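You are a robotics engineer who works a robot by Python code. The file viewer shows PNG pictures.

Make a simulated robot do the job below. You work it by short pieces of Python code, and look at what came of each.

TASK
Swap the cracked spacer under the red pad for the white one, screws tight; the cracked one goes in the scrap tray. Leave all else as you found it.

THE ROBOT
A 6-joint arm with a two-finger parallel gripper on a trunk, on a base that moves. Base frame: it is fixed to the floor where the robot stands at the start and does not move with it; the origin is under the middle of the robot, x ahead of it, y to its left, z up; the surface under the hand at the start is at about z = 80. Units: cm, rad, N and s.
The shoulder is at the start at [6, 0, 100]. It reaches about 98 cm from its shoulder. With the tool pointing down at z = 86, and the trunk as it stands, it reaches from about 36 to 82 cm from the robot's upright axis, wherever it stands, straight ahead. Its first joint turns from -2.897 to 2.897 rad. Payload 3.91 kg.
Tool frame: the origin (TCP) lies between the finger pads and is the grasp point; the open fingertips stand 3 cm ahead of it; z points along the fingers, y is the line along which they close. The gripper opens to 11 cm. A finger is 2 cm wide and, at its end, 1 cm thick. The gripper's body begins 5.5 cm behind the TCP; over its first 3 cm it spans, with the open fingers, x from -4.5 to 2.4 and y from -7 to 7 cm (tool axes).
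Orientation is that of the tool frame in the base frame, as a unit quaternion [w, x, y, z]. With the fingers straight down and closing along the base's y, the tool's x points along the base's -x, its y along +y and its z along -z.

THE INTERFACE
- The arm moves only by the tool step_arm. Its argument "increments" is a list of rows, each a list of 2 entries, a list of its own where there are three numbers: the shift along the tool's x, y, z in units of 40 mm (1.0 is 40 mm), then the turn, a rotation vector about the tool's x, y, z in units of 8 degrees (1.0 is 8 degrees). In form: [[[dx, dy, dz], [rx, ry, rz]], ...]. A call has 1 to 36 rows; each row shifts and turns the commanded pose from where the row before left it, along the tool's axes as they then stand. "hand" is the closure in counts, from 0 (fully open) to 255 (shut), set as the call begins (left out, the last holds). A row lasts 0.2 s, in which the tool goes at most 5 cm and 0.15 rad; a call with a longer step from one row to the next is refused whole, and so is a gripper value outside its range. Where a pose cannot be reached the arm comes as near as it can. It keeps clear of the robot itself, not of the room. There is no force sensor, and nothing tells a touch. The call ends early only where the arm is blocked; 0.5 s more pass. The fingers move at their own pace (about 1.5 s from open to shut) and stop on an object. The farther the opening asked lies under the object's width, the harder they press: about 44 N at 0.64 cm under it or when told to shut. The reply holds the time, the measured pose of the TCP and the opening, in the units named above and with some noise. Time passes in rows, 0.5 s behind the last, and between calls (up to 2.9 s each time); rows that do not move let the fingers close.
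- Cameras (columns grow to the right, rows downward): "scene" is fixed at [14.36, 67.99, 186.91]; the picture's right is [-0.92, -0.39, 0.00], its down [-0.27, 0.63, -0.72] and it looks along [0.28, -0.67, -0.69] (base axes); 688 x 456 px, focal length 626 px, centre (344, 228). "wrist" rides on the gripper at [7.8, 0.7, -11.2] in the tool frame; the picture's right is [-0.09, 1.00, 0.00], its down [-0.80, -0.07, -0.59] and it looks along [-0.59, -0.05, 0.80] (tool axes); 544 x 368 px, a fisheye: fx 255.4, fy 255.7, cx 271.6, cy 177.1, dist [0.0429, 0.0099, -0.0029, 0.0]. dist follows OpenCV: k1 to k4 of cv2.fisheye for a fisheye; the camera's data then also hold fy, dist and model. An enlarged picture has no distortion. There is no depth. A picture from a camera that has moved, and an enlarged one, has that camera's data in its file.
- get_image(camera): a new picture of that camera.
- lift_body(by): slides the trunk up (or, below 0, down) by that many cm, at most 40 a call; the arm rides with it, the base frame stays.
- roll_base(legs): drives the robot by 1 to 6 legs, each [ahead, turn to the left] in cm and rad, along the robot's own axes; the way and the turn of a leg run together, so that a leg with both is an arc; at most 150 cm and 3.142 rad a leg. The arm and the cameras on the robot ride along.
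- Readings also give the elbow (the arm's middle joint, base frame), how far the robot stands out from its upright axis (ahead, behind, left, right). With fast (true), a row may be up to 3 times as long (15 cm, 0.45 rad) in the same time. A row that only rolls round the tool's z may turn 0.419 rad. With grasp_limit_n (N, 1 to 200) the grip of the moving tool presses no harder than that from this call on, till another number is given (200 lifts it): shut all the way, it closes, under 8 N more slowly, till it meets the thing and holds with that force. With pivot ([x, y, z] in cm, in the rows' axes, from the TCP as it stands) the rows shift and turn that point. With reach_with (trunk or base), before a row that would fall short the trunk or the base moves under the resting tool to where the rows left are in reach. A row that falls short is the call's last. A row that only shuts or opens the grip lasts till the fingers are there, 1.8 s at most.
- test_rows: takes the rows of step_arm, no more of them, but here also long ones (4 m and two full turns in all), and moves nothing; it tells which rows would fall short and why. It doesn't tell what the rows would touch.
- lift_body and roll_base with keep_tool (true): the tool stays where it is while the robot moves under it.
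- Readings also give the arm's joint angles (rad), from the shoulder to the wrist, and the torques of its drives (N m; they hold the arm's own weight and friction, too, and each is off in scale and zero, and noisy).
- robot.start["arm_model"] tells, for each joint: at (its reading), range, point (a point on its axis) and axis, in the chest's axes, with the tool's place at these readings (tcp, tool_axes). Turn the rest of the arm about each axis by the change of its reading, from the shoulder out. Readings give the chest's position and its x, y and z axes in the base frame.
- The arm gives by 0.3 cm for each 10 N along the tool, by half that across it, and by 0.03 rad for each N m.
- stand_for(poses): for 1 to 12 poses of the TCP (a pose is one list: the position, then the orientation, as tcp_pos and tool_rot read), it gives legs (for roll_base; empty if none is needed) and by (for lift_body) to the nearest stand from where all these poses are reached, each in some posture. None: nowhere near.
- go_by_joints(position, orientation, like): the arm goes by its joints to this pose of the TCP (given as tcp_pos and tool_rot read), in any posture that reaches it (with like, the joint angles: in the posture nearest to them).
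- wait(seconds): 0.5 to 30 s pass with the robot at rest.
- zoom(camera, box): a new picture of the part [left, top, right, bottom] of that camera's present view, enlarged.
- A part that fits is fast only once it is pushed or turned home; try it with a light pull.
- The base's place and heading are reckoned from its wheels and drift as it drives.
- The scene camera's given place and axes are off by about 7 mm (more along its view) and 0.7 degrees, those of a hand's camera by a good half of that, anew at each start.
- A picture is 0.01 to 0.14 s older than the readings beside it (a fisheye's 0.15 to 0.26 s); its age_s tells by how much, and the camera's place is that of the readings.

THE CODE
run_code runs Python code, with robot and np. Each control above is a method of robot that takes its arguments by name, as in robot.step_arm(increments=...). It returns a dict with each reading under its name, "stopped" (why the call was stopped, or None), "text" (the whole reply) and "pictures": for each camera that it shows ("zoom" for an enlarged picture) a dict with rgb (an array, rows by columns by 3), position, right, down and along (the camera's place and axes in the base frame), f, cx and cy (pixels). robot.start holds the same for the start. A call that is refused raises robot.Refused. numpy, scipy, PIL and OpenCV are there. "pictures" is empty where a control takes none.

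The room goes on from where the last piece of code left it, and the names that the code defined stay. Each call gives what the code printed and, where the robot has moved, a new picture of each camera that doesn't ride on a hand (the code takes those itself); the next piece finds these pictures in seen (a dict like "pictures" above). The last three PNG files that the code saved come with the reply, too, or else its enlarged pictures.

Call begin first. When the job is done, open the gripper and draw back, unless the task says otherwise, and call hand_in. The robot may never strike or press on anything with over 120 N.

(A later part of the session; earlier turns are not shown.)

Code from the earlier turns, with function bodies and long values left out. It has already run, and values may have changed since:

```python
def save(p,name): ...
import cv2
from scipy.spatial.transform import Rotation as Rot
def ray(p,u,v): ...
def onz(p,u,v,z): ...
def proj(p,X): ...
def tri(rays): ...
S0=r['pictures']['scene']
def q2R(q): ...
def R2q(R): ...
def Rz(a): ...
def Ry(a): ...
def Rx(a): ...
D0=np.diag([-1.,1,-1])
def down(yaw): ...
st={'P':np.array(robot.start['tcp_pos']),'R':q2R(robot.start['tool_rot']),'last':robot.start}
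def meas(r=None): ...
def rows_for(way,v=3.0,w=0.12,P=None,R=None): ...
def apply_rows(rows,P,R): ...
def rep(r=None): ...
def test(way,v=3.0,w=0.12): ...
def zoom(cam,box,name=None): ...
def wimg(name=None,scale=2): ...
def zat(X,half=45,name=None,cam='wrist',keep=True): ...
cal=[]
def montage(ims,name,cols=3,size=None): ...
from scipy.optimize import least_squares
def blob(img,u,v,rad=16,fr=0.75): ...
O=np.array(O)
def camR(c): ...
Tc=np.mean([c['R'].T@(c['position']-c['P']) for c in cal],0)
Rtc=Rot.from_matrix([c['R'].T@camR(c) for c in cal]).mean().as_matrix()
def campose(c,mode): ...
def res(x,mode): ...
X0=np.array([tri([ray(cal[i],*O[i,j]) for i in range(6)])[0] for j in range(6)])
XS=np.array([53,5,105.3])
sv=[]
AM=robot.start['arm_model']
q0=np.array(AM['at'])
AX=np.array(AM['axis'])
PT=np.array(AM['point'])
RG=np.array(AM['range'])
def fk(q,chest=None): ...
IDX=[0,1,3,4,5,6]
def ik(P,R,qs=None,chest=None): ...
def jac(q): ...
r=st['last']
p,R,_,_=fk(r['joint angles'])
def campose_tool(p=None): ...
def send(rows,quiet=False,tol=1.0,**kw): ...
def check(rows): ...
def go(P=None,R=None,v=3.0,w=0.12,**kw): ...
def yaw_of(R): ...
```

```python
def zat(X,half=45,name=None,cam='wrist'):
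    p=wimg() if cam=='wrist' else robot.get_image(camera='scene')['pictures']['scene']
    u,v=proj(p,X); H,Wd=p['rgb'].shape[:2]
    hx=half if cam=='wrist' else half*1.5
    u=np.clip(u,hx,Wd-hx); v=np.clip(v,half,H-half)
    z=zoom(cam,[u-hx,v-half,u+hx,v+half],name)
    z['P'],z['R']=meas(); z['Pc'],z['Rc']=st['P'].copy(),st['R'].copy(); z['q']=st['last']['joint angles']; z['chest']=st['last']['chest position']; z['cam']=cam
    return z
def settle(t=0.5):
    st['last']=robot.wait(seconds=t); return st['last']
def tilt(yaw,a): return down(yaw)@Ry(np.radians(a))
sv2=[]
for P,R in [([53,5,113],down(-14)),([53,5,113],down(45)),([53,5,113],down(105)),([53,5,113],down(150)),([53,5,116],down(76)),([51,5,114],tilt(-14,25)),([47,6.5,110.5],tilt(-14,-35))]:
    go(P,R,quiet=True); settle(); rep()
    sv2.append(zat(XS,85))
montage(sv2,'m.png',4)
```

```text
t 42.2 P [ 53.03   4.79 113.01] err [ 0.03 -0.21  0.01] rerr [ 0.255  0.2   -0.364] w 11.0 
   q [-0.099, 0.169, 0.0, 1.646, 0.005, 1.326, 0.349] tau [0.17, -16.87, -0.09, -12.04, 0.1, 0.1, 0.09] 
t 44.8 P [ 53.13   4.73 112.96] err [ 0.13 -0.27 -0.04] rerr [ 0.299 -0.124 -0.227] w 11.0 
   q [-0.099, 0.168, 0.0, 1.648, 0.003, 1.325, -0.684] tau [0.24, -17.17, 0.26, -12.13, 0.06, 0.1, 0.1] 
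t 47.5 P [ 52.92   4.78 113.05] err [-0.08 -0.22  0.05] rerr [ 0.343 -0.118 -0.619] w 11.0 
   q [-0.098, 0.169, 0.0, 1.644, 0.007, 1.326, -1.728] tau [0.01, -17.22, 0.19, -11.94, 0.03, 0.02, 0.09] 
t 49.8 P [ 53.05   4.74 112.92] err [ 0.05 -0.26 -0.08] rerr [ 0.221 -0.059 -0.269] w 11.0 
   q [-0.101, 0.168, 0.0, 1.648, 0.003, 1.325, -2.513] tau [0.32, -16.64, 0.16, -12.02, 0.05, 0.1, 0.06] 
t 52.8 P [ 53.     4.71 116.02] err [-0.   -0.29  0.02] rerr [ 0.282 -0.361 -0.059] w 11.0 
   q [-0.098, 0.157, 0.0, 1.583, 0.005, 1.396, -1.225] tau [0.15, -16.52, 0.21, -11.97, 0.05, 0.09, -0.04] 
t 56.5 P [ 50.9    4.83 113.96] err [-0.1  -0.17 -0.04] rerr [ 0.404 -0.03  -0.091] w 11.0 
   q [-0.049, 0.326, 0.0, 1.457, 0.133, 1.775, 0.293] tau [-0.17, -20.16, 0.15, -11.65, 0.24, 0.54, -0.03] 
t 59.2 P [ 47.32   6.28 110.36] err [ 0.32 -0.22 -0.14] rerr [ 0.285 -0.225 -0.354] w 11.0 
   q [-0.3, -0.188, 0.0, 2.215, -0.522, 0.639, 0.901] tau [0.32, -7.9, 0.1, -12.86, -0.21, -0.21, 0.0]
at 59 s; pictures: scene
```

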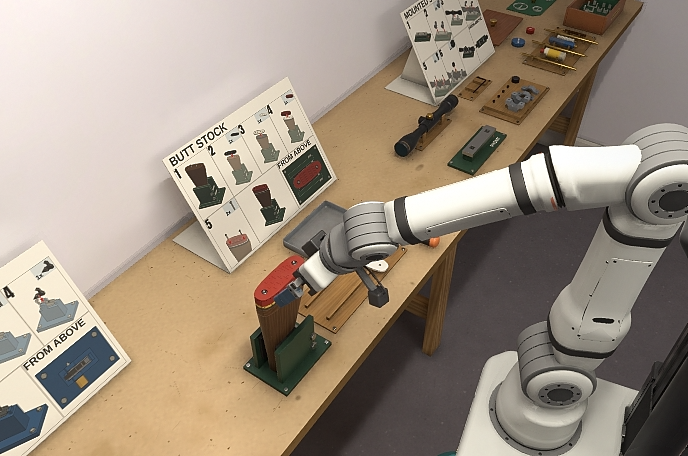

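View /workdir/runs/start0/m.png

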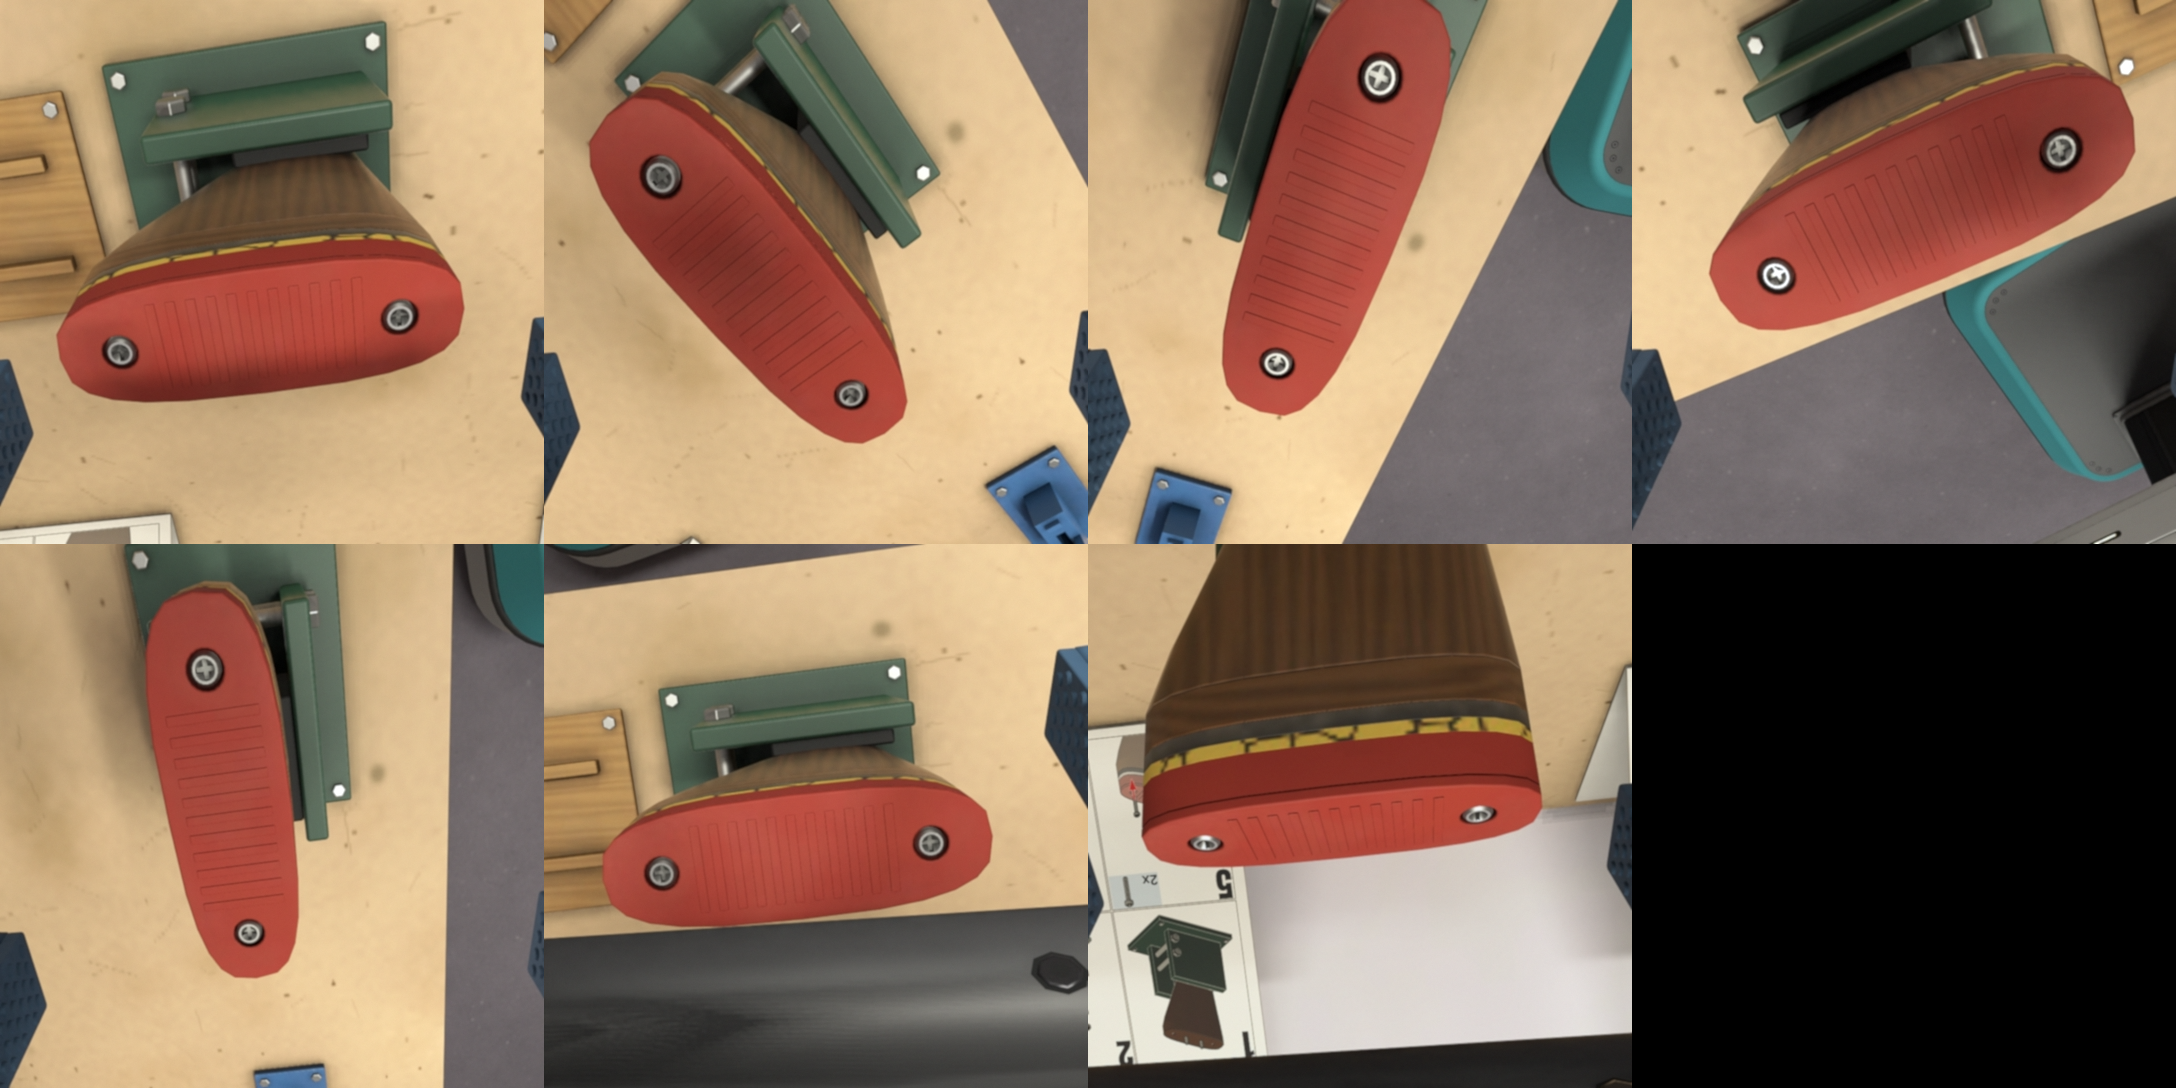

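```python
side=zat([52,5,104],40,'side.png')
go([45,5,117],tilt(-14,-35),quiet=True); go([42,-38,100+17],down(-8),quiet=True); settle()
sA=zat([52,1,105.5],20,cam='scene'); sB=zat([54,9,105.5],20,cam='scene'); sW=zat([49,-28.5,82],28,cam='scene'); sG=zat([53,5,81],45,cam='scene')
montage([sA,sB,sW,sG],'m.png',2)
def redblob(img,u,v,rad=30):
    u=int(round(u));v=int(round(v))
    s=img[max(v-rad,0):v+rad+1,max(u-rad,0):u+rad+1].astype(np.float32)
    s=cv2.resize(s,None,fx=4,fy=4,interpolation=cv2.INTER_CUBIC)
    rd=s[...,0]-0.5*(s[...,1]+s[...,2])
    bg=np.percentile(rd,70)
    m=(rd<0.65*bg).astype(np.uint8)
    n,lab=cv2.connectedComponents(m); k=lab[4*(v-max(v-rad,0)),4*(u-max(u-rad,0))]
    cs,_=cv2.findContours((lab==k).astype(np.uint8),cv2.RETR_EXTERNAL,cv2.CHAIN_APPROX_NONE)
    e=cv2.fitEllipse(cs[0])
    return np.array([max(u-rad,0)+(e[0][0]+.5)/4-.5,max(v-rad,0)+(e[0][1]+.5)/4-.5]),np.array(e[1])/4
OB=[]
for i in range(6): OB.append((cal[i],dict(zip(['w1','w2','w3','w4','b1','b2'],O[i]))))
L1=[dict(A=(137,348),B=(383,319),g1=(135,113),g2=(370,79)),dict(B=(869,142),A=(892,423),g1=(784,268)),dict(B=(178,726),A=(463,832),g4=(461,597)),dict(B=(917,711),A=(835,980),g1=(738,793),g3=(970,583))]
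L2=[dict(A=(120,352),B=(399,316),g1=(118,80),g2=(373,41)),dict(A=(661,176),B=(851,394),g1=(632,83),g2=(923,173)),dict(A=(1380,77),B=(1276,363),g3=(1220,179)),dict(A=(2061,149),B=(1776,275),g3=(1755,45)),dict(A=(205,669),B=(249,933),g4=(140,560),g2=(339,790)),dict(A=(662,873),B=(931,842),g1=(671,699),g2=(894,671)),dict(A=(1205,843),B=(1479,814))]
for vs,L,nc in [(sv,L1,2),(sv2,L2,4)]:
    for i,(c,l) in enumerate(zip(vs,L)):
        d={}
        for k,(u,v) in l.items():
            uv=np.array([u-544*(i%nc),v-544*(i//nc)],float)
            if k in 'AB':
                e=redblob(c['rgb'],*uv); print(k,e[0]-uv,e[1],end=' | '); uv=e[0]
            d[k]=uv
        print(); OB.append((c,d))
```

```text
A [-0.685  0.656] [29.399 33.051] | B [ 0.41  -0.037] [30.646 34.071] | 
B [-0.232  0.183] [43.169 47.471] | A [-0.13   0.176] [28.712 34.314] | 
B [-0.604  0.702] [40.851 45.581] | A [0.355 0.004] [34.584 40.593] | 
B [-0.057  1.018] [41.631 46.119] | A [-0.174 -0.16 ] [28.475 33.697] | 
A [-0.236 -0.142] [32.203 37.265] | B [0.536 0.65 ] [34.133 38.921] | 
A [-0.072  0.712] [40.621 45.725] | B [0.085 0.469] [29.778 34.724] | 
A [-0.244  0.453] [44.835 50.452] | B [0.579 0.229] [31.021 35.754] | 
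A [-0.428  1.035] [40.887 47.402] | B [-0.068  0.576] [35.506 39.769] | 
A [-0.029  0.473] [38.025 43.195] | B [ 0.061 -0.235] [27.575 30.675] | 
A [-0.575  0.069] [33.63  34.664] | B [-0.261  0.596] [34.467 35.872] | 
A [0.109 0.083] [16.611 34.7  ] | B [-0.922  0.388] [17.836 36.397] |
at 64 s; pictures: scene, side.png, m.png
```

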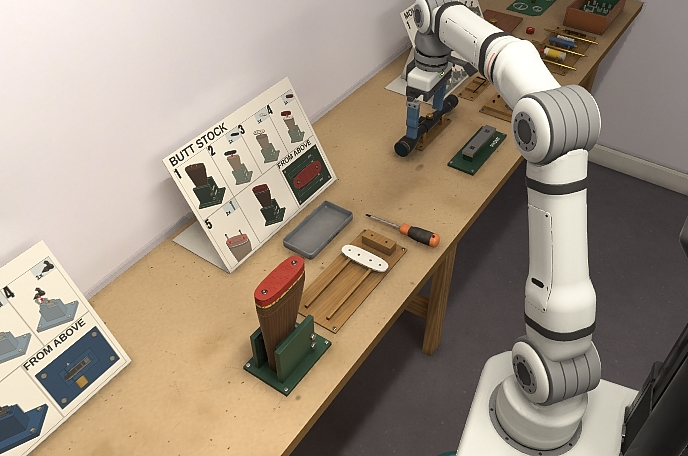

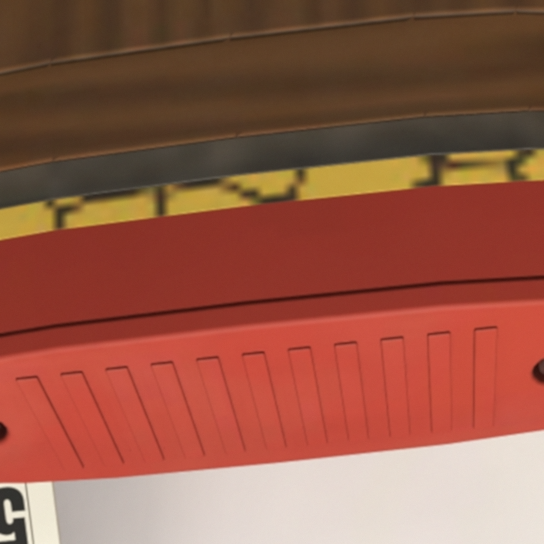

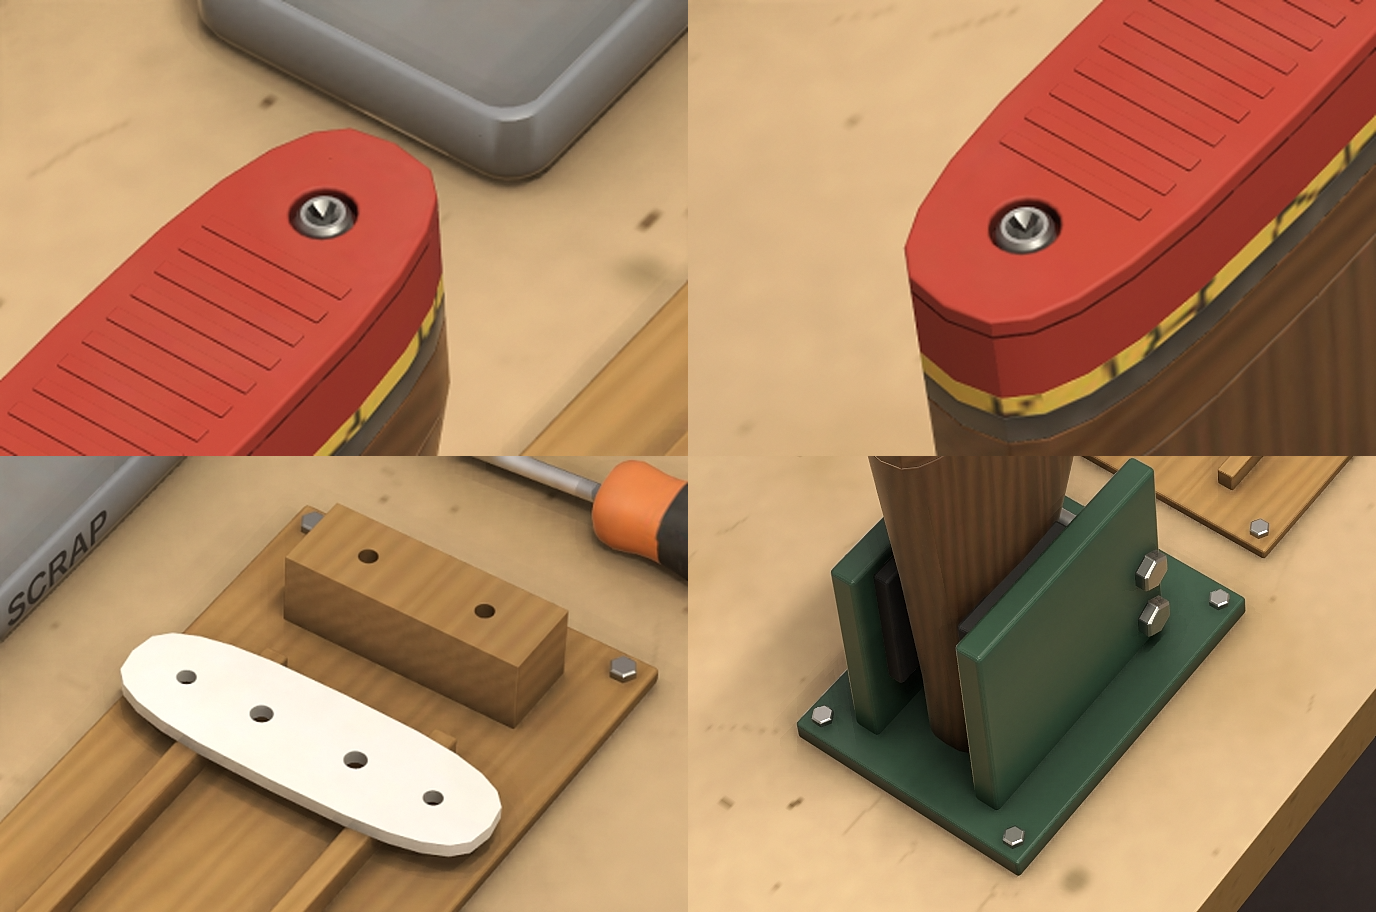

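```python
SOB=[(sA,dict(A=redblob(sA['rgb'],323,214,50)[0])),(sB,dict(B=redblob(sB['rgb'],1025-688,227,50)[0])),
(sW,{k:blob(sW['rgb'],u,v-456,rad=18,fr=0.8 if k[0]=='w' else 0.55)[0] for k,(u,v) in dict(w4=(186,677),w3=(261,713),w2=(355,760),w1=(433,798),b2=(368,556),b1=(484,610)).items()}),
(sG,{k:np.array([u-688,v-456.]) for k,(u,v) in dict(g3=(822,714),g2=(1014,835),g1=(1219,597)).items()})]
print([s[1] for s in SOB])
def toolpose(c):
    Rt=camR(c)@Rtc.T; Pt=np.array(c['position'])-Rt@Tc
    R=Rot.from_matrix([Rt,c['R']]).mean().as_matrix()
    return (np.array(c['position'])-R@Tc+c['P'])/2,R
names=['w1','w2','w3','w4','b1','b2','A','B','g1','g2','g3','g4']
X0=np.array([tri([ray(c,*d[n]) for c,d in OB if n in d])[0] for n in names])
TP=[toolpose(c) for c,_ in OB]
def pin(c,p,R,X):
    Y=(X-p)@R; return np.array([c['cx']+c['f']*Y[0]/Y[2],c['cy']+c['f']*Y[1]/Y[2]])
def res(x,parts=False):
    dt=x[:3];dR=Rot.from_rotvec(x[3:6]).as_matrix();ds=x[6:9];dS=Rot.from_rotvec(x[9:12]).as_matrix()
    X=dict(zip(names,x[12:48].reshape(-1,3))); E=x[48:].reshape(-1,6); out=[]
    for (c,d),(P,R),e in zip(OB,TP,E):
        R=Rot.from_rotvec(e[3:]).as_matrix()@R; P=P+e[:3]
        p=P+R@(Tc+dt); Rc=R@Rtc@dR
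        for k in d: out.append((pin(c,p,Rc,X[k])-d[k])/(1.0 if k[0]=='g' else 0.4))
    o2=[]
    for c,d in SOB:
        for k in d: o2.append((pin(c,c['position']+ds,camR(c)@dS,X[k])-d[k])/(2.0 if k[0]=='g' else 1.0))
    if parts: return np.array(out),np.array(o2),E
    return np.r_[np.concatenate(out),np.concatenate(o2),dt/0.4,x[3:6]/0.007,ds/0.8,x[9:12]/0.012,E[:,:3].ravel()/0.05,E[:,3:].ravel()/0.001]
s=least_squares(res,np.r_[np.zeros(12),X0.ravel(),np.zeros(6*len(OB))],x_scale='jac')
a,b,E=res(s.x,True); print('rms',a.std(),b.std(),E.std(0)); print(b.T)
cov=np.linalg.inv(s.jac.T@s.jac); sd=np.sqrt(np.diag(cov))
print(s.x[:3],np.degrees(s.x[3:6]),s.x[6:9],np.degrees(s.x[9:12])); print(sd[:12])
XP=dict(zip(names,s.x[12:48].reshape(-1,3)))
for i,n in enumerate(names): print(n,XP[n],sd[12+3*i:15+3*i])
print(np.linalg.norm(XP['A']-XP['B']),np.linalg.norm(XP['w1']-XP['w4']),np.linalg.norm(XP['w2']-XP['w3']))
print(E)
CAL=s.x[:12].copy()
```

```text
[{'A': array([323.262, 214.14 ])}, {'B': array([336.736, 226.663])}, {'w4': array([186.093, 220.727]), 'w3': array([261.158, 257.476]), 'w2': array([355.111, 303.555]), 'w1': array([432.686, 341.549]), 'b2': array([367.915,  99.986]), 'b1': array([484.332, 154.652])}, {'g3': array([134., 258.]), 'g2': array([326., 379.]), 'g1': array([531., 141.])}]
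rms 11.26931994943282 3.733746946610182 [0.07  0.084 0.159 0.003 0.012 0.004]
[[  2.435  -2.115  -1.235  -0.784  -0.296   0.163   0.868   1.625   5.716   5.24  -13.633]
 [  2.336  -2.308   0.76    0.243  -0.501  -1.093  -0.242  -0.971   1.516  -1.06    5.246]]
[-0.343 -0.963 -0.023] [0.689 1.465 1.758] [-0.964  0.282  0.347] [ 0.153 -0.521  1.175]
[0.041 0.028 0.098 0.001 0.002 0.002 0.326 0.192 0.458 0.002 0.002 0.002]
w1 [ 45.67  -25.28   81.932] [0.026 0.023 0.102]
w2 [ 48.242 -25.852  81.918] [0.023 0.023 0.103]
w3 [ 51.411 -26.56   81.9  ] [0.025 0.024 0.104]
w4 [ 53.988 -27.132  81.888] [0.031 0.027 0.105]
b1 [ 46.483 -31.909  82.945] [0.026 0.029 0.102]
b2 [ 50.447 -32.796  82.929] [0.029 0.03  0.104]
A [ 53.453  -0.121 104.345] [0.021 0.025 0.078]
B [ 55.298   8.121 104.492] [0.021 0.023 0.078]
g1 [50.099 -1.688 79.423] [0.035 0.053 0.234]
g2 [50.805 12.    82.235] [0.041 0.048 0.2  ]
g3 [60.65   9.407 80.975] [0.055 0.05  0.22 ]
g4 [57.525 -3.881 81.139] [0.058 0.067 0.337]
8.447410764487325 8.521210596730215 3.247041025839361
[[-0.072 -0.147 -0.011 -0.001  0.001 -0.   ]
 [-0.045  0.021 -0.114  0.     0.001  0.001]
 [-0.091  0.124 -0.094  0.001  0.001  0.001]
 [-0.017  0.101 -0.069 -0.     0.001  0.   ]
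 [ 0.008 -0.052  0.024 -0.    -0.001 -0.002]
 [ 0.204  0.063  0.148  0.001 -0.002 -0.   ]
 [ 0.045 -0.003 -0.054 -0.005 -0.009  0.004]
 [ 0.065 -0.048 -0.061  0.003 -0.007 -0.001]
 [-0.027 -0.103 -0.215  0.004  0.004  0.001]
 [ 0.024 -0.088 -0.16  -0.003 -0.     0.   ]
 [ 0.017  0.055 -0.155 -0.005 -0.01   0.006]
 [ 0.086 -0.046  0.452  0.003  0.045 -0.014]
 [-0.066 -0.047  0.154  0.001 -0.005 -0.001]
 [-0.067 -0.04   0.176  0.004 -0.004  0.002]
 [ 0.007 -0.007  0.097 -0.    -0.007 -0.002]
 [-0.04   0.186 -0.094 -0.003 -0.008  0.005]
 [-0.027  0.031 -0.024 -0.001  0.     0.001]]
at 64 s; pictures: none, as the robot has not moved
```

```python
d=OB[11][1]; d['g4']=d.pop('g1')
X0=np.array([tri([ray(c,*d[n]) for c,d in OB if n in d])[0] for n in names])
s=least_squares(res,np.r_[np.zeros(12),X0.ravel(),np.zeros(6*len(OB))],x_scale='jac')
a,b,E=res(s.x,True); print('rms',a.std(),b.std(),E.std(0)); print(b.T); print(np.abs(a).max(1))
cov=np.linalg.inv(s.jac.T@s.jac); sd=np.sqrt(np.diag(cov))
print(s.x[:3],np.degrees(s.x[3:6]),s.x[6:9],np.degrees(s.x[9:12])); print(sd[:12])
XP=dict(zip(names,s.x[12:48].reshape(-1,3)))
for i,n in enumerate(names): print(n,XP[n],sd[12+3*i:15+3*i])
print(np.linalg.norm(XP['A']-XP['B']),np.linalg.norm(XP['w1']-XP['w4']),np.linalg.norm(XP['w2']-XP['w3']))
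print(E)
CAL=s.x[:12].copy()
```

```text
rms 0.30671420615290945 0.08213907345101787 [0.034 0.029 0.038 0.    0.    0.   ]
[[ 0.017 -0.019  0.01   0.024  0.026  0.026 -0.054 -0.017  0.069 -0.157  0.04 ]
 [-0.031 -0.017  0.106  0.172  0.055 -0.094 -0.136 -0.033  0.152 -0.05  -0.112]]
[0.066 0.121 0.141 0.209 0.243 0.292 0.171 0.072 0.147 0.09  0.03  0.151 0.304 0.205 0.277 0.364 0.424 0.547 0.289 0.083 0.454 0.466 0.372 0.323 0.288 0.17
 0.093 0.298 0.141 0.298 0.185 0.162 0.149 0.267 0.045 0.265 0.107 0.55  0.591 0.247 0.463 0.734 0.659 0.362 0.386 0.301 0.205 0.222 0.38  0.312 0.485 0.32
 0.358 0.358 0.415 0.425 0.765 0.226 0.628 0.625 0.409 0.63  0.836 0.389 0.426 0.753 0.313 0.607 0.491 0.159 0.32  0.71  0.188 0.17 ]
[-0.306 -0.288  0.162] [ 0.198  0.281 -0.076] [ 0.263 -0.144  0.343] [-0.05  -0.166 -0.047]
[0.042 0.027 0.098 0.001 0.002 0.002 0.324 0.189 0.464 0.002 0.002 0.002]
w1 [ 45.652 -25.407  82.182] [0.026 0.023 0.101]
w2 [ 48.194 -25.924  82.174] [0.023 0.023 0.102]
w3 [ 51.326 -26.563  82.166] [0.025 0.024 0.103]
w4 [ 53.869 -27.079  82.167] [0.031 0.027 0.104]
b1 [ 46.565 -31.904  83.279] [0.026 0.029 0.101]
b2 [ 50.48  -32.703  83.276] [0.029 0.03  0.103]
A [ 53.546  -0.073 104.446] [0.021 0.025 0.078]
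B [ 55.219   8.144 104.456] [0.021 0.023 0.078]
g1 [48.322 -1.532 81.512] [0.037 0.061 0.228]
g2 [51.001 11.549 81.446] [0.041 0.047 0.209]
g3 [60.409  9.637 81.399] [0.055 0.05  0.218]
g4 [57.77  -3.487 81.342] [0.057 0.057 0.293]
8.38587172162833 8.385417491153804 3.1962205991322863
[[-0.051 -0.051 -0.009 -0.     0.     0.   ]
 [ 0.013 -0.012 -0.006 -0.    -0.    -0.   ]
 [-0.002 -0.011 -0.047 -0.    -0.    -0.   ]
 [ 0.006  0.038  0.027  0.    -0.     0.001]
 [-0.019 -0.002  0.005 -0.     0.    -0.   ]
 [ 0.056  0.036  0.034  0.    -0.     0.   ]
 [ 0.059  0.047  0.049  0.    -0.    -0.   ]
 [ 0.045  0.019  0.045  0.    -0.    -0.   ]
 [-0.012 -0.018 -0.026 -0.    -0.    -0.   ]
 [-0.049 -0.056 -0.01  -0.     0.    -0.   ]
 [ 0.01   0.014 -0.041 -0.    -0.     0.   ]
 [-0.05  -0.036 -0.01  -0.     0.     0.   ]
 [ 0.021 -0.008 -0.018  0.     0.     0.001]
 [-0.032  0.02   0.098  0.    -0.     0.   ]
 [ 0.028 -0.005 -0.037  0.    -0.    -0.   ]
 [-0.023  0.022 -0.021  0.    -0.    -0.   ]
 [-0.002  0.005 -0.035  0.     0.     0.   ]]
at 64 s; pictures: none, as the robot has not moved
```

```python
TcC=Tc+CAL[:3]; RtcC=Rtc@Rot.from_rotvec(CAL[3:6]).as_matrix()
def fix(c,pose=None):
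    d=dict(c)
    if np.linalg.norm(np.array(c['position'])-S0['position'])<0.5:
        p=c['position']+CAL[6:9]; R=camR(c)@Rot.from_rotvec(CAL[9:12]).as_matrix()
    else:
        P,Rt=pose if pose is not None else (toolpose(c) if 'P' in c else campose_tool(c))
        p=P+Rt@TcC; R=Rt@RtcC; d['Pt'],d['Rt']=P,Rt
    d['position']=p; d['right'],d['down'],d['along']=R.T
    return d
def intool(c): return fix(c,(np.zeros(3),np.eye(3)))
def projN(p,X):
    Y=(X-p['position'])@np.array([p['right'],p['down'],p['along']]).T
    xy=Y[:,:2]/Y[:,2:]
    if p.get('dist') is not None:
        K=np.array([[p['f'],0,p['cx']],[0,p['fy'],p['cy']],[0,0,1.]])
        return cv2.fisheye.distortPoints(xy[None],K,np.array(p['dist'],float))[0]
    return xy*p['f']+[p['cx'],p['cy']]
def ortho(p,C,e1,e2,w,h,s=50,grid=1.0):
    # e1 to the right, e2 up
    a=(np.arange(int(w*s))-w*s/2+.5)/s; b=-(np.arange(int(h*s))-h*s/2+.5)/s
    A,B=np.meshgrid(a,b); X=np.array(C)+A[...,None]*np.array(e1)+B[...,None]*np.array(e2)
    uv=projN(p,X.reshape(-1,3)).reshape(A.shape+(2,)).astype(np.float32)
    im=cv2.remap(np.ascontiguousarray(p['rgb']),uv[...,0],uv[...,1],cv2.INTER_CUBIC)
    if grid:
        ov=im.copy()
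        for k in range(-int(w/2/grid),int(w/2/grid)+1): x=int(round(w*s/2+k*grid*s-.5)); cv2.line(ov,(x,0),(x,im.shape[0]),(0,255,255) if k else (0,255,0),1)
        for k in range(-int(h/2/grid),int(h/2/grid)+1): y=int(round(h*s/2+k*grid*s-.5)); cv2.line(ov,(0,y),(im.shape[1],y),(0,255,255) if k else (0,255,0),1)
        im=cv2.addWeighted(im,0.6,ov,0.4,0)
    return im
YB=-11.5; F=Rz(np.radians(YB))@[1,0,0]; L=Rz(np.radians(YB))@[0,1,0]; Z=np.array([0,0,1.])
CS=(XP['A']+XP['B'])/2; CW=(XP['w1']+XP['w4'])/2
ims=[ortho(fix(sv2[0]),CS,L,-F,14,6,60),ortho(fix(cal[3]),CW,F,L,14,6,60),ortho(fix(sv2[6]),CS-2.1*F-1.5*Z,-L,Z,14,6,60,0.5),ortho(fix(sW),CW+2.1*L,-F,Z,14,6,60,0.5)]
montage(ims,'m.png',2)
go([43,-39,100],down(-8),quiet=True); settle()
d1=zat([44,-39.5,82],100); 
go([43,-39,100],down(-98),quiet=True); settle()
d2=zat([44,-39.5,82],110)
d3=zat([44,-39.5,82],36,cam='scene')
montage([d1,d2,d3],'m2.png',3)
```

```text
at 70 s; pictures: scene, m.png
```

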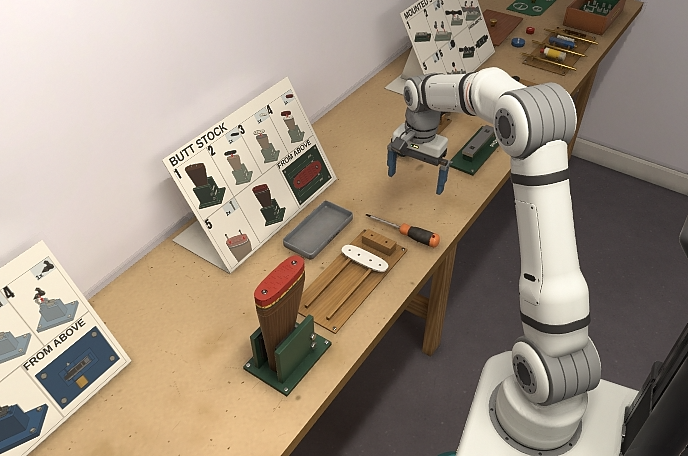

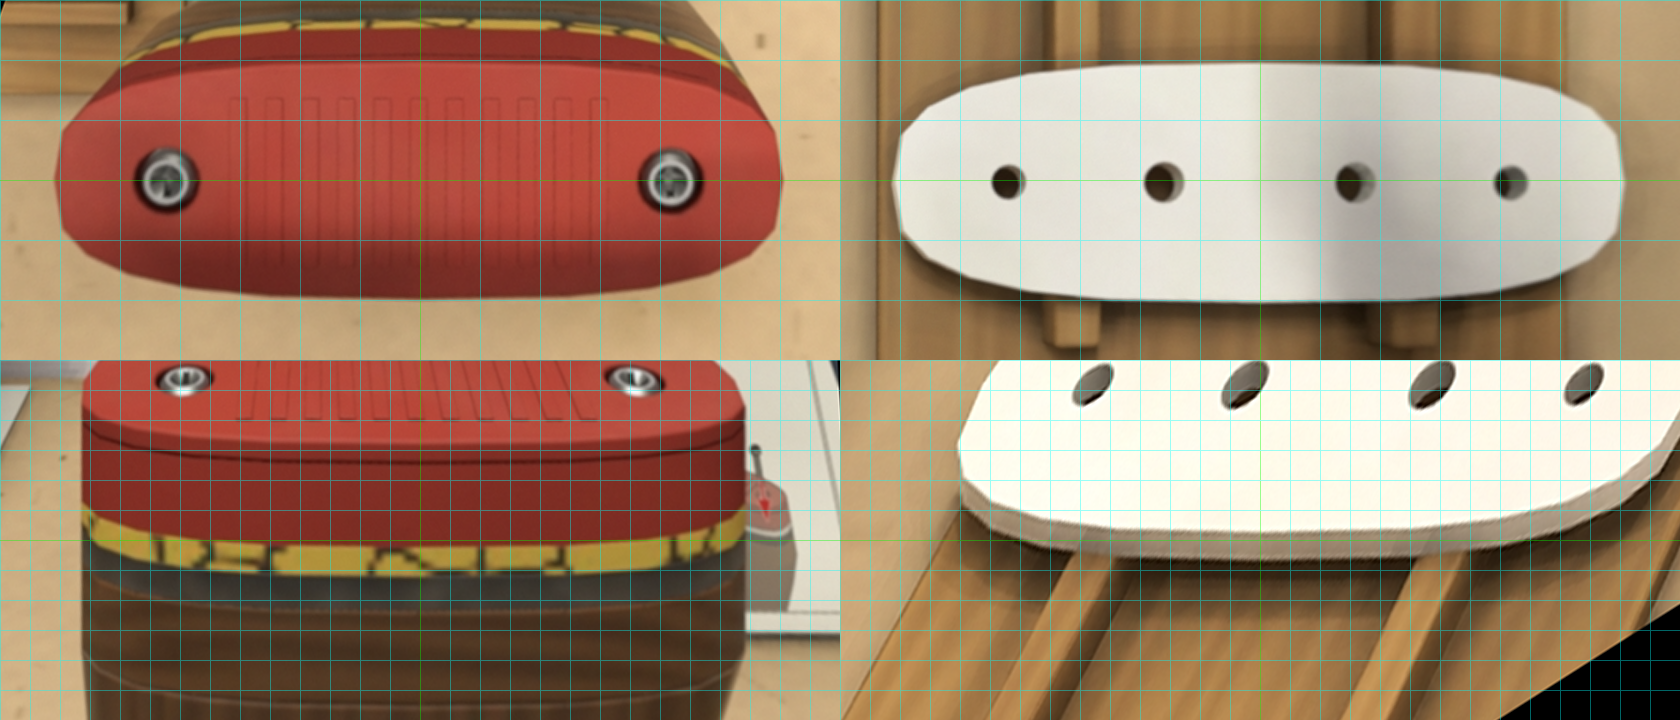

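View /workdir/runs/start0/m2.png

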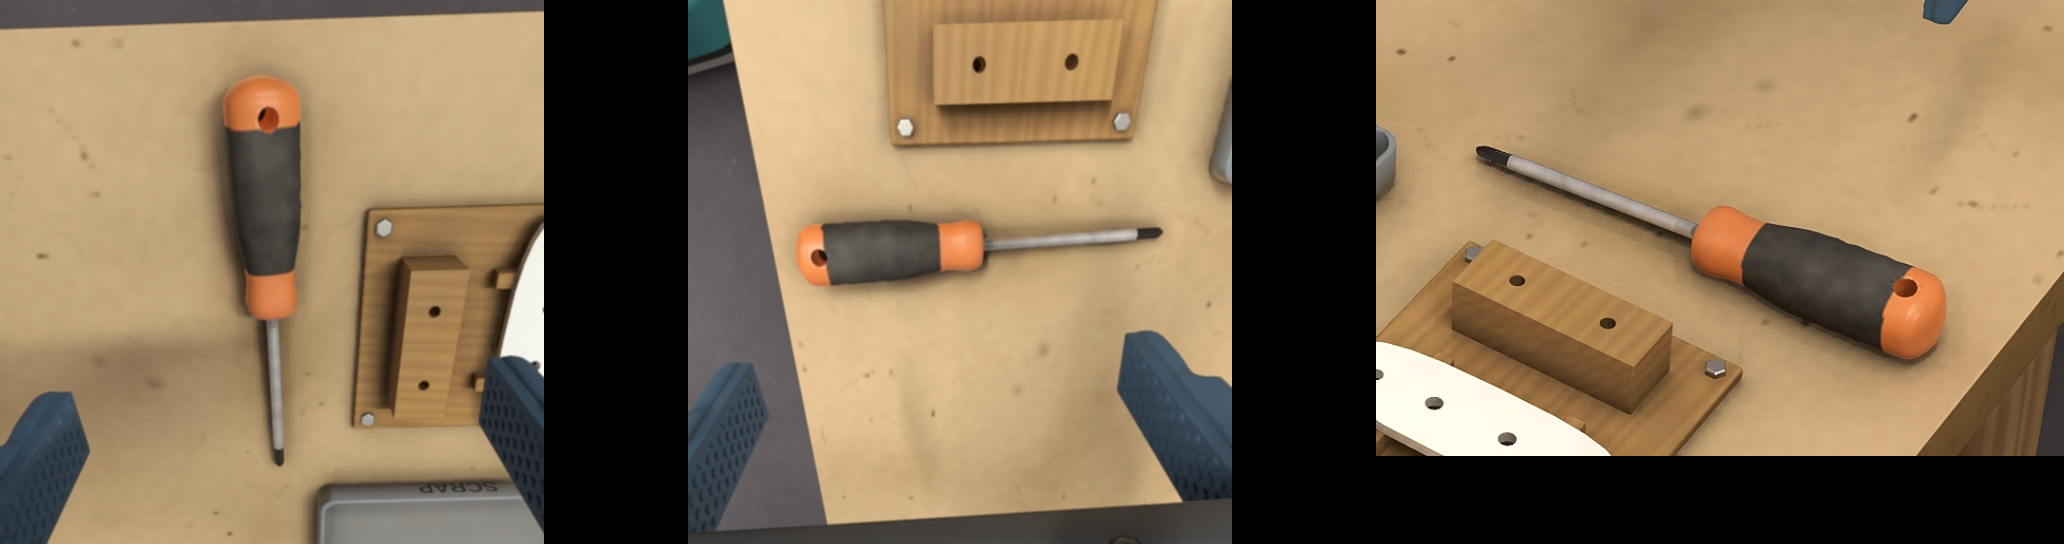

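```python
f1,f2,f3=fix(d1),fix(d2),fix(d3)
def T3(a,b,c=None):
    rs=[ray(f1,*a),ray(f2,b[0]-688,b[1])]+([ray(f3,c[0]-1376,c[1])] if c else [])
    X,e=tri(rs); print(X,np.round(e,3)); return X
tip0=T3((279,465),(1162,232),(1477,150)); hole=T3((268,119),(819,257),(1905,288)); jun=T3((272,319),(984,245)); end0=T3((262,76),(797,255))
speck=T3((42,256),(933,412),(1913,117)); T3((370,210),(892,146),(1742,372))
ZT=speck[2]
E1,E2=onz(f1,0,29,ZT),onz(f1,544,12,ZT); print(E1,E2,E1@F,E2@F,onz(f2,724-688,0,ZT)@F,onz(f2,828-688,523,ZT)@F)
print('end',end0@F,end0@L,'tip',tip0@F,tip0@L)
ax=(tip0-jun);ax[2]=0;ax/=np.linalg.norm(ax); print(np.degrees(np.arctan2(ax[1],ax[0])))
lat=np.cross(Z,ax)
mid=jun-ax*1
montage([ortho(f1,mid,ax,lat,22,6,60),ortho(f2,mid,ax,lat,22,6,60),ortho(f3,mid,-ax,np.cross(-f3['along'],-ax)/np.linalg.norm(np.cross(f3['along'],ax)),22,6,60)],'m.png',1)
```

```text
[ 55.643 -41.744  80.466] [0.056 0.074 0.025]
[ 36.945 -38.086  83.199] [0.043 0.023 0.032]
[ 45.658 -39.899  81.626] [0.003 0.003]
[ 35.481 -37.999  81.985] [0.015 0.015]
[ 40.29  -50.88   80.049] [0.028 0.021 0.008]
[ 41.861 -34.177  80.453] [0.091 0.112 0.029]
[ 31.445 -48.385  80.049] [ 36.037 -26.015  80.049] 40.46012379297176 40.4998752259118 40.55709099745552 40.54533886697476
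end 42.3446725871742 -30.16192400761745 tip 62.84794389338472 -29.812797844872513
-10.46941491187109
at 70 s; pictures: m.png
```

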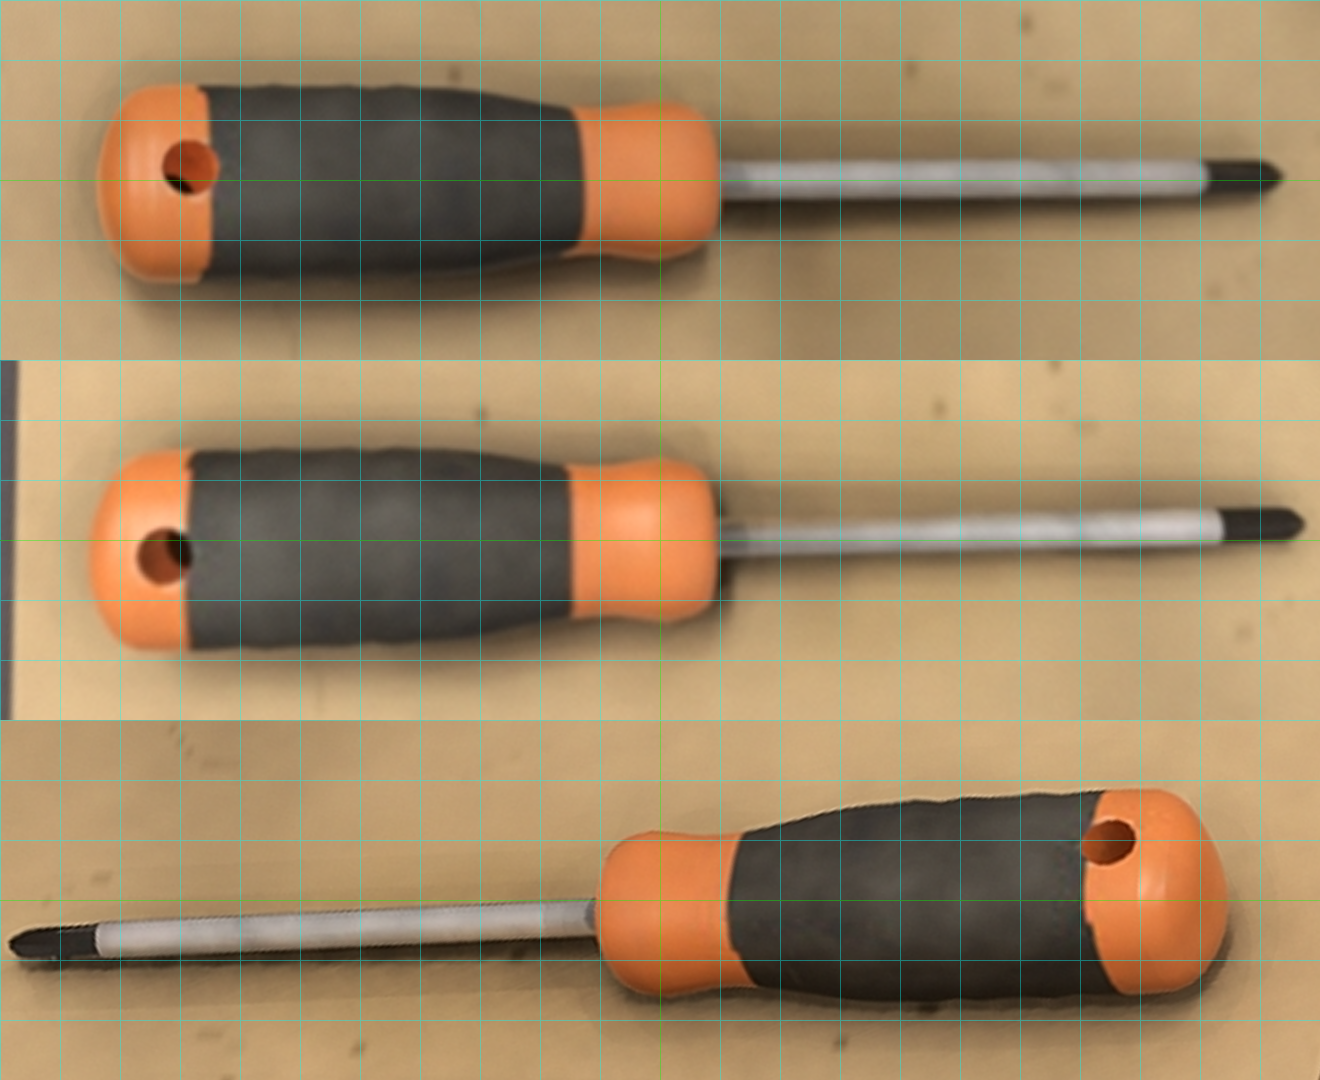

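```python
AXD=(tip0-end0)/np.linalg.norm(tip0-end0); print(AXD,np.linalg.norm(tip0-end0),np.degrees(np.arcsin(AXD[2])),np.degrees(np.arctan2(AXD[1],AXD[0])))
def frame(z,xh):
    z=np.array(z,float)/np.linalg.norm(z); x=np.array(xh,float)-z*(z@xh); x/=np.linalg.norm(x); return np.array([x,np.cross(z,x),z]).T
RG0=frame(AXD,Z)
PG0=end0+3.1*AXD
def sim(way,show=4):
    rows,_,_=rows_for(way); q=np.array(st['last']['joint angles']);P,R=st['P'].copy(),st['R'].copy()
    for k,row in enumerate(rows):
        P,R=apply_rows([row],P,R); q,e=ik(P,R,q)
        if k%show==0 or k==len(rows)-1: print(k,P,q,round(e,2),'elbow',fk(q)[3][3],'wrist',fk(q)[3][5])
    return rows
pre=PG0-9*AXD
rows=sim([([40,-39,103],down(-190.5)),(pre+[3,0,18],RG0),(pre,RG0),(PG0,RG0)])
print(robot.test_rows(increments=rows[:36])['text'])
```

```text
[ 0.98  -0.182 -0.074] 20.562478988680446 -4.238420860558246 -10.524471638349922
0 [ 42.786 -39.    100.214] [ 0.814  0.409  0.     1.661 -0.     1.071  1.012] 0.0 elbow [ 19.236 -14.082 135.13 ] wrist [ 42.786 -39.    120.714]
4 [ 41.929 -39.    101.071] [0.825 0.388 0.    1.67  0.    1.084 1.462] 0.0 elbow [ 18.548 -13.673 135.542] wrist [ 41.929 -39.    121.571]
8 [ 41.071 -39.    101.929] [0.837 0.366 0.    1.678 0.    1.098 1.911] 0.0 elbow [ 17.872 -13.256 135.931] wrist [ 41.071 -39.    122.429]
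12 [ 40.214 -39.    102.786] [0.85  0.345 0.    1.685 0.    1.112 2.36 ] 0.0 elbow [ 17.208 -12.833 136.297] wrist [ 40.214 -39.    123.286]
16 [ 38.315 -38.521 102.405] [0.969 0.207 0.    1.929 0.345 0.787 2.138] 0.0 elbow [ 12.661  -9.818 138.308] wrist [ 31.49  -37.254 121.694]
20 [ 36.067 -37.882 101.612] [1.154 0.142 0.    2.204 1.233 0.683 1.206] 0.0 elbow [  9.736  -8.601 138.996] wrist [ 21.525 -35.182 115.806]
24 [ 33.82  -37.243 100.818] [1.319 0.256 0.    2.388 1.81  1.098 0.507] 0.0 elbow [  9.359 -13.356 137.672] wrist [ 14.59  -33.672 106.96 ]
28 [ 31.839 -36.924  95.279] [1.398 0.529 0.    2.435 1.91  1.436 0.167] 0.0 elbow [  9.97  -23.109 132.551] wrist [ 11.739 -33.19   96.794]
32 [ 30.125 -36.924  84.993] [ 1.448  0.844  0.     2.371  1.882  1.519 -0.071] 0.0 elbow [  9.894 -32.16  123.687] wrist [ 10.025 -33.19   86.508]
36 [ 38.521 -38.563  81.756] [ 1.227  0.943  0.     2.236  2.101  1.515 -0.032] 0.0 elbow [ 17.599 -32.55  120.386] wrist [ 18.421 -34.829  83.271]
every row is in reach
at 70 s; pictures: scene
```

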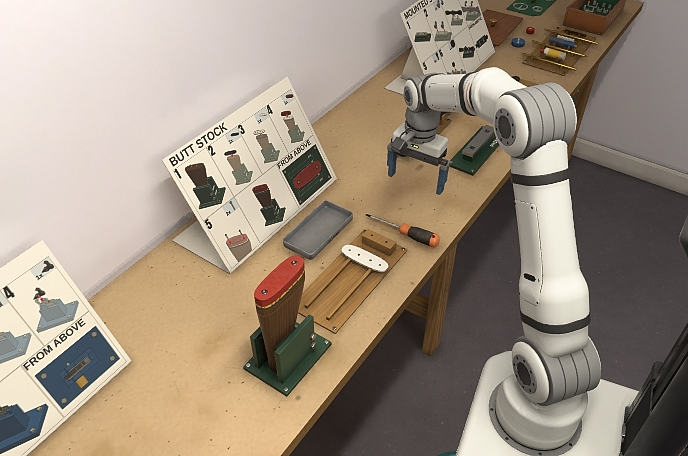

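```python
def hand(wd): return int(np.clip(round(255*(1-wd/11)),0,255))
def path(way,v=3.0,w=0.12,**kw):
    rows,_,_=rows_for(way,v,w); check(rows); return send(rows,**kw)
path([([40,-39,103],down(-190.5)),(pre+[3,0,18],RG0),(pre+[0,0,4],RG0)],hand=hand(5.5))
go(pre,RG0,v=2); settle()
g1=zat(end0+8*AXD,90,'g1.png'); g2=zat(end0,50,'g2.png',cam='scene')
```

```text
t 76.8 P [ 29.82 -37.02  86.08] err [ 0.124 -0.096 -0.341] rerr [ 0.231 -0.108 -0.527] w 5.52 
   q [1.461, 0.817, 0.0, 2.386, 1.873, 1.518, -0.054] tau [-0.47, -22.21, 0.28, -0.95, 0.12, 1.04, 0.01] 
t 77.5 P [ 29.74 -37.    81.8 ] err [ 0.044 -0.076 -0.621] rerr [ 0.231 -0.108 -0.527] w 5.52 
   q [1.461, 0.941, 0.0, 2.337, 1.876, 1.539, -0.127] tau [0.24, -23.89, -0.02, 0.17, -0.08, 1.08, 0.02]
at 78 s; pictures: scene, g1.png, g2.png
```

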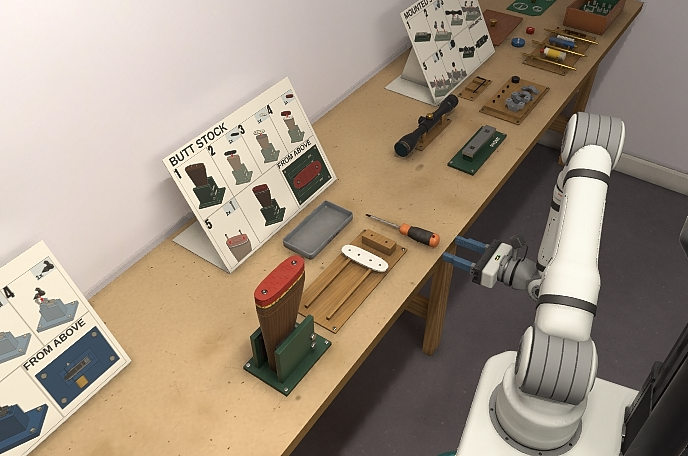

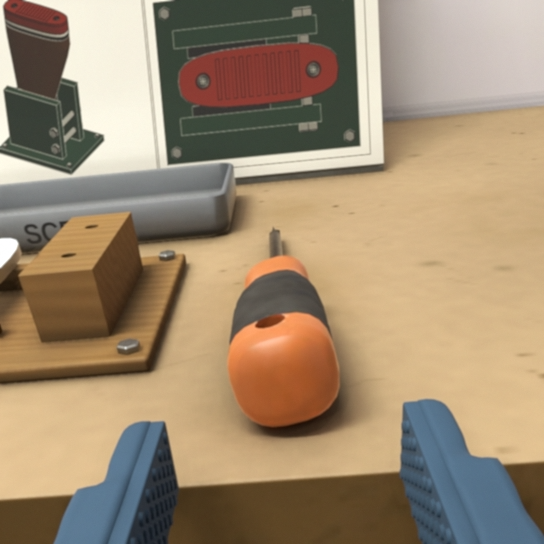

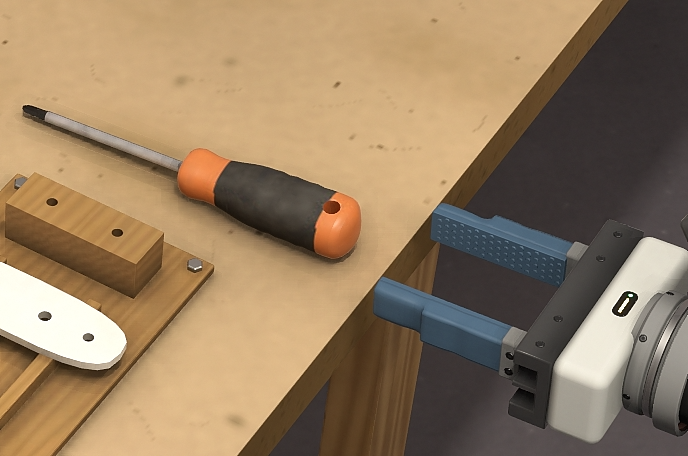

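```python
def est():
    p=wimg(); p=dict(p); p['P'],p['R']=meas(); return toolpose(p)
def show_est(tag=''):
    P,R=est(); print(tag,'est',P,'tcp',meas()[0],'fk',fk(st['last']['joint angles'])[0],'chest',st['last']['chest position'],'rerr',np.degrees(Rot.from_matrix(R@st['R'].T).as_rotvec())); return P,R
show_est()
ZR=[[0,0,0],[0,0,0]]
for i in range(3):
    send([ZR],quiet=True); show_est('zero')
def rel(dP=(0,0,0),drot=None,n=1,**kw):
    R=st['R'] if drot is None else Rot.from_rotvec(drot).as_matrix()@st['R']
    rows,_,_=rows_for([(st['P']+np.array(dP,float),R)],kw.pop('v',3.0),kw.pop('w',0.12)); return send(rows,**kw)
def trim(P,R,n=3,tol=0.05,rtol=0.15,verbose=True):
    P=np.array(P,float)
    for i in range(n+1):
        Pm,Rm=est(); e=P-Pm; er=Rot.from_matrix(R@Rm.T).as_rotvec()
        if verbose: print(' trim',i,e,np.degrees(er))
        if i==n or (np.abs(e).max()<tol and np.degrees(np.abs(er).max())<rtol): break
        st['P'],st['R']=Pm,Rm
        rel(e,er,quiet=True); settle()
    st['P'],st['R']=P.copy(),R.copy()
trim(pre,RG0,4)
```

```text
est [ 29.748 -36.979  81.973] tcp [ 29.73 -36.99  81.85] fk [ 29.644 -36.859  81.836] chest [-0.09, -0.01, 99.92] rerr [ 0.282 -0.13  -0.326]
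zero est [ 29.783 -36.949  81.983] tcp [ 29.8  -36.94  81.87] fk [ 29.644 -36.859  81.836] chest [-0.09, -0.01, 99.92] rerr [ 0.283 -0.129 -0.323]
zero est [ 29.783 -36.949  81.983] tcp [ 29.8  -36.94  81.87] fk [ 29.648 -36.895  81.914] chest [-0.09, -0.01, 99.92] rerr [ 0.282 -0.131 -0.324]
zero est [ 29.783 -36.954  81.983] tcp [ 29.8  -36.94  81.87] fk [ 29.648 -36.895  81.914] chest [-0.09, -0.01, 99.92] rerr [ 0.281 -0.131 -0.324]
 trim 0 [-0.087  0.03   0.439] [-0.281  0.131  0.324]
 trim 1 [ 0.088  0.073 -0.026] [-0.198  0.063 -0.146]
 trim 2 [-0.038  0.005 -0.148] [ 0.383 -0.2   -0.216]
 trim 3 [0.077 0.002 0.047] [-0.241  0.085  0.363]
 trim 4 [ 0.048  0.078 -0.045] [ 0.168  0.272 -0.057]
at 83 s; pictures: scene
```

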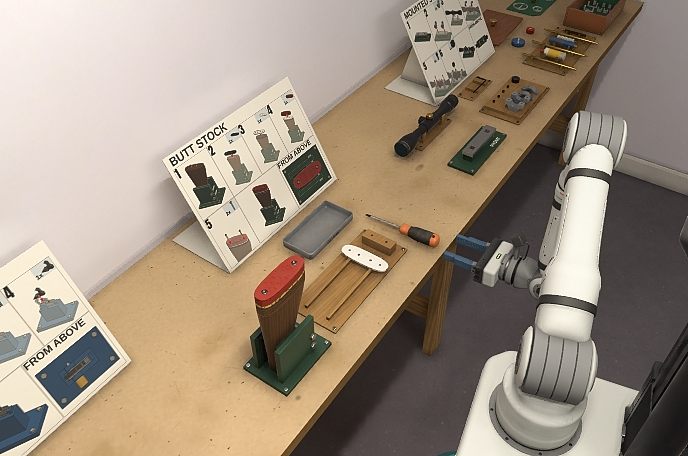

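```python
go(PG0-3*AXD+[0,0,0.1],RG0,v=1.5); settle(); show_est()
go(PG0+[0,0,0.05],RG0,v=0.8); settle(); show_est()
g1=zat(end0+6*AXD,90); g2=zat(end0,36,cam='scene'); montage([g1,g2],'m.png')
```

```text
t 84.1 P [ 35.66 -37.97  82.  ] err [ 0.081  0.047 -0.078] rerr [-0.251 -0.31   0.143] w 5.52 
   q [1.302, 0.939, 0.0, 2.276, 2.025, 1.534, -0.07] tau [-0.36, -23.16, -0.05, -0.8, 0.06, 1.2, 0.01] 
 est [ 35.635 -37.982  81.955] tcp [ 35.64 -37.94  81.97] fk [ 35.473 -37.962  81.872] chest [-0.09, -0.01, 99.92] rerr [-0.233 -0.257  0.275]
t 85.8 P [ 38.56 -38.42  81.8 ] err [ 0.039  0.143 -0.006] rerr [-0.244 -0.227  0.136] w 5.52 
   q [1.227, 0.946, 0.0, 2.238, 2.098, 1.524, -0.04] tau [0.08, -24.07, -0.04, -1.44, 0.13, 1.14, 0.03] 
 est [ 38.548 -38.484  81.801] tcp [ 38.54 -38.4   81.8 ] fk [ 38.45  -38.35   81.733] chest [-0.09, -0.0, 99.92] rerr [-0.242 -0.26   0.153]
at 86 s; pictures: scene, m.png
```

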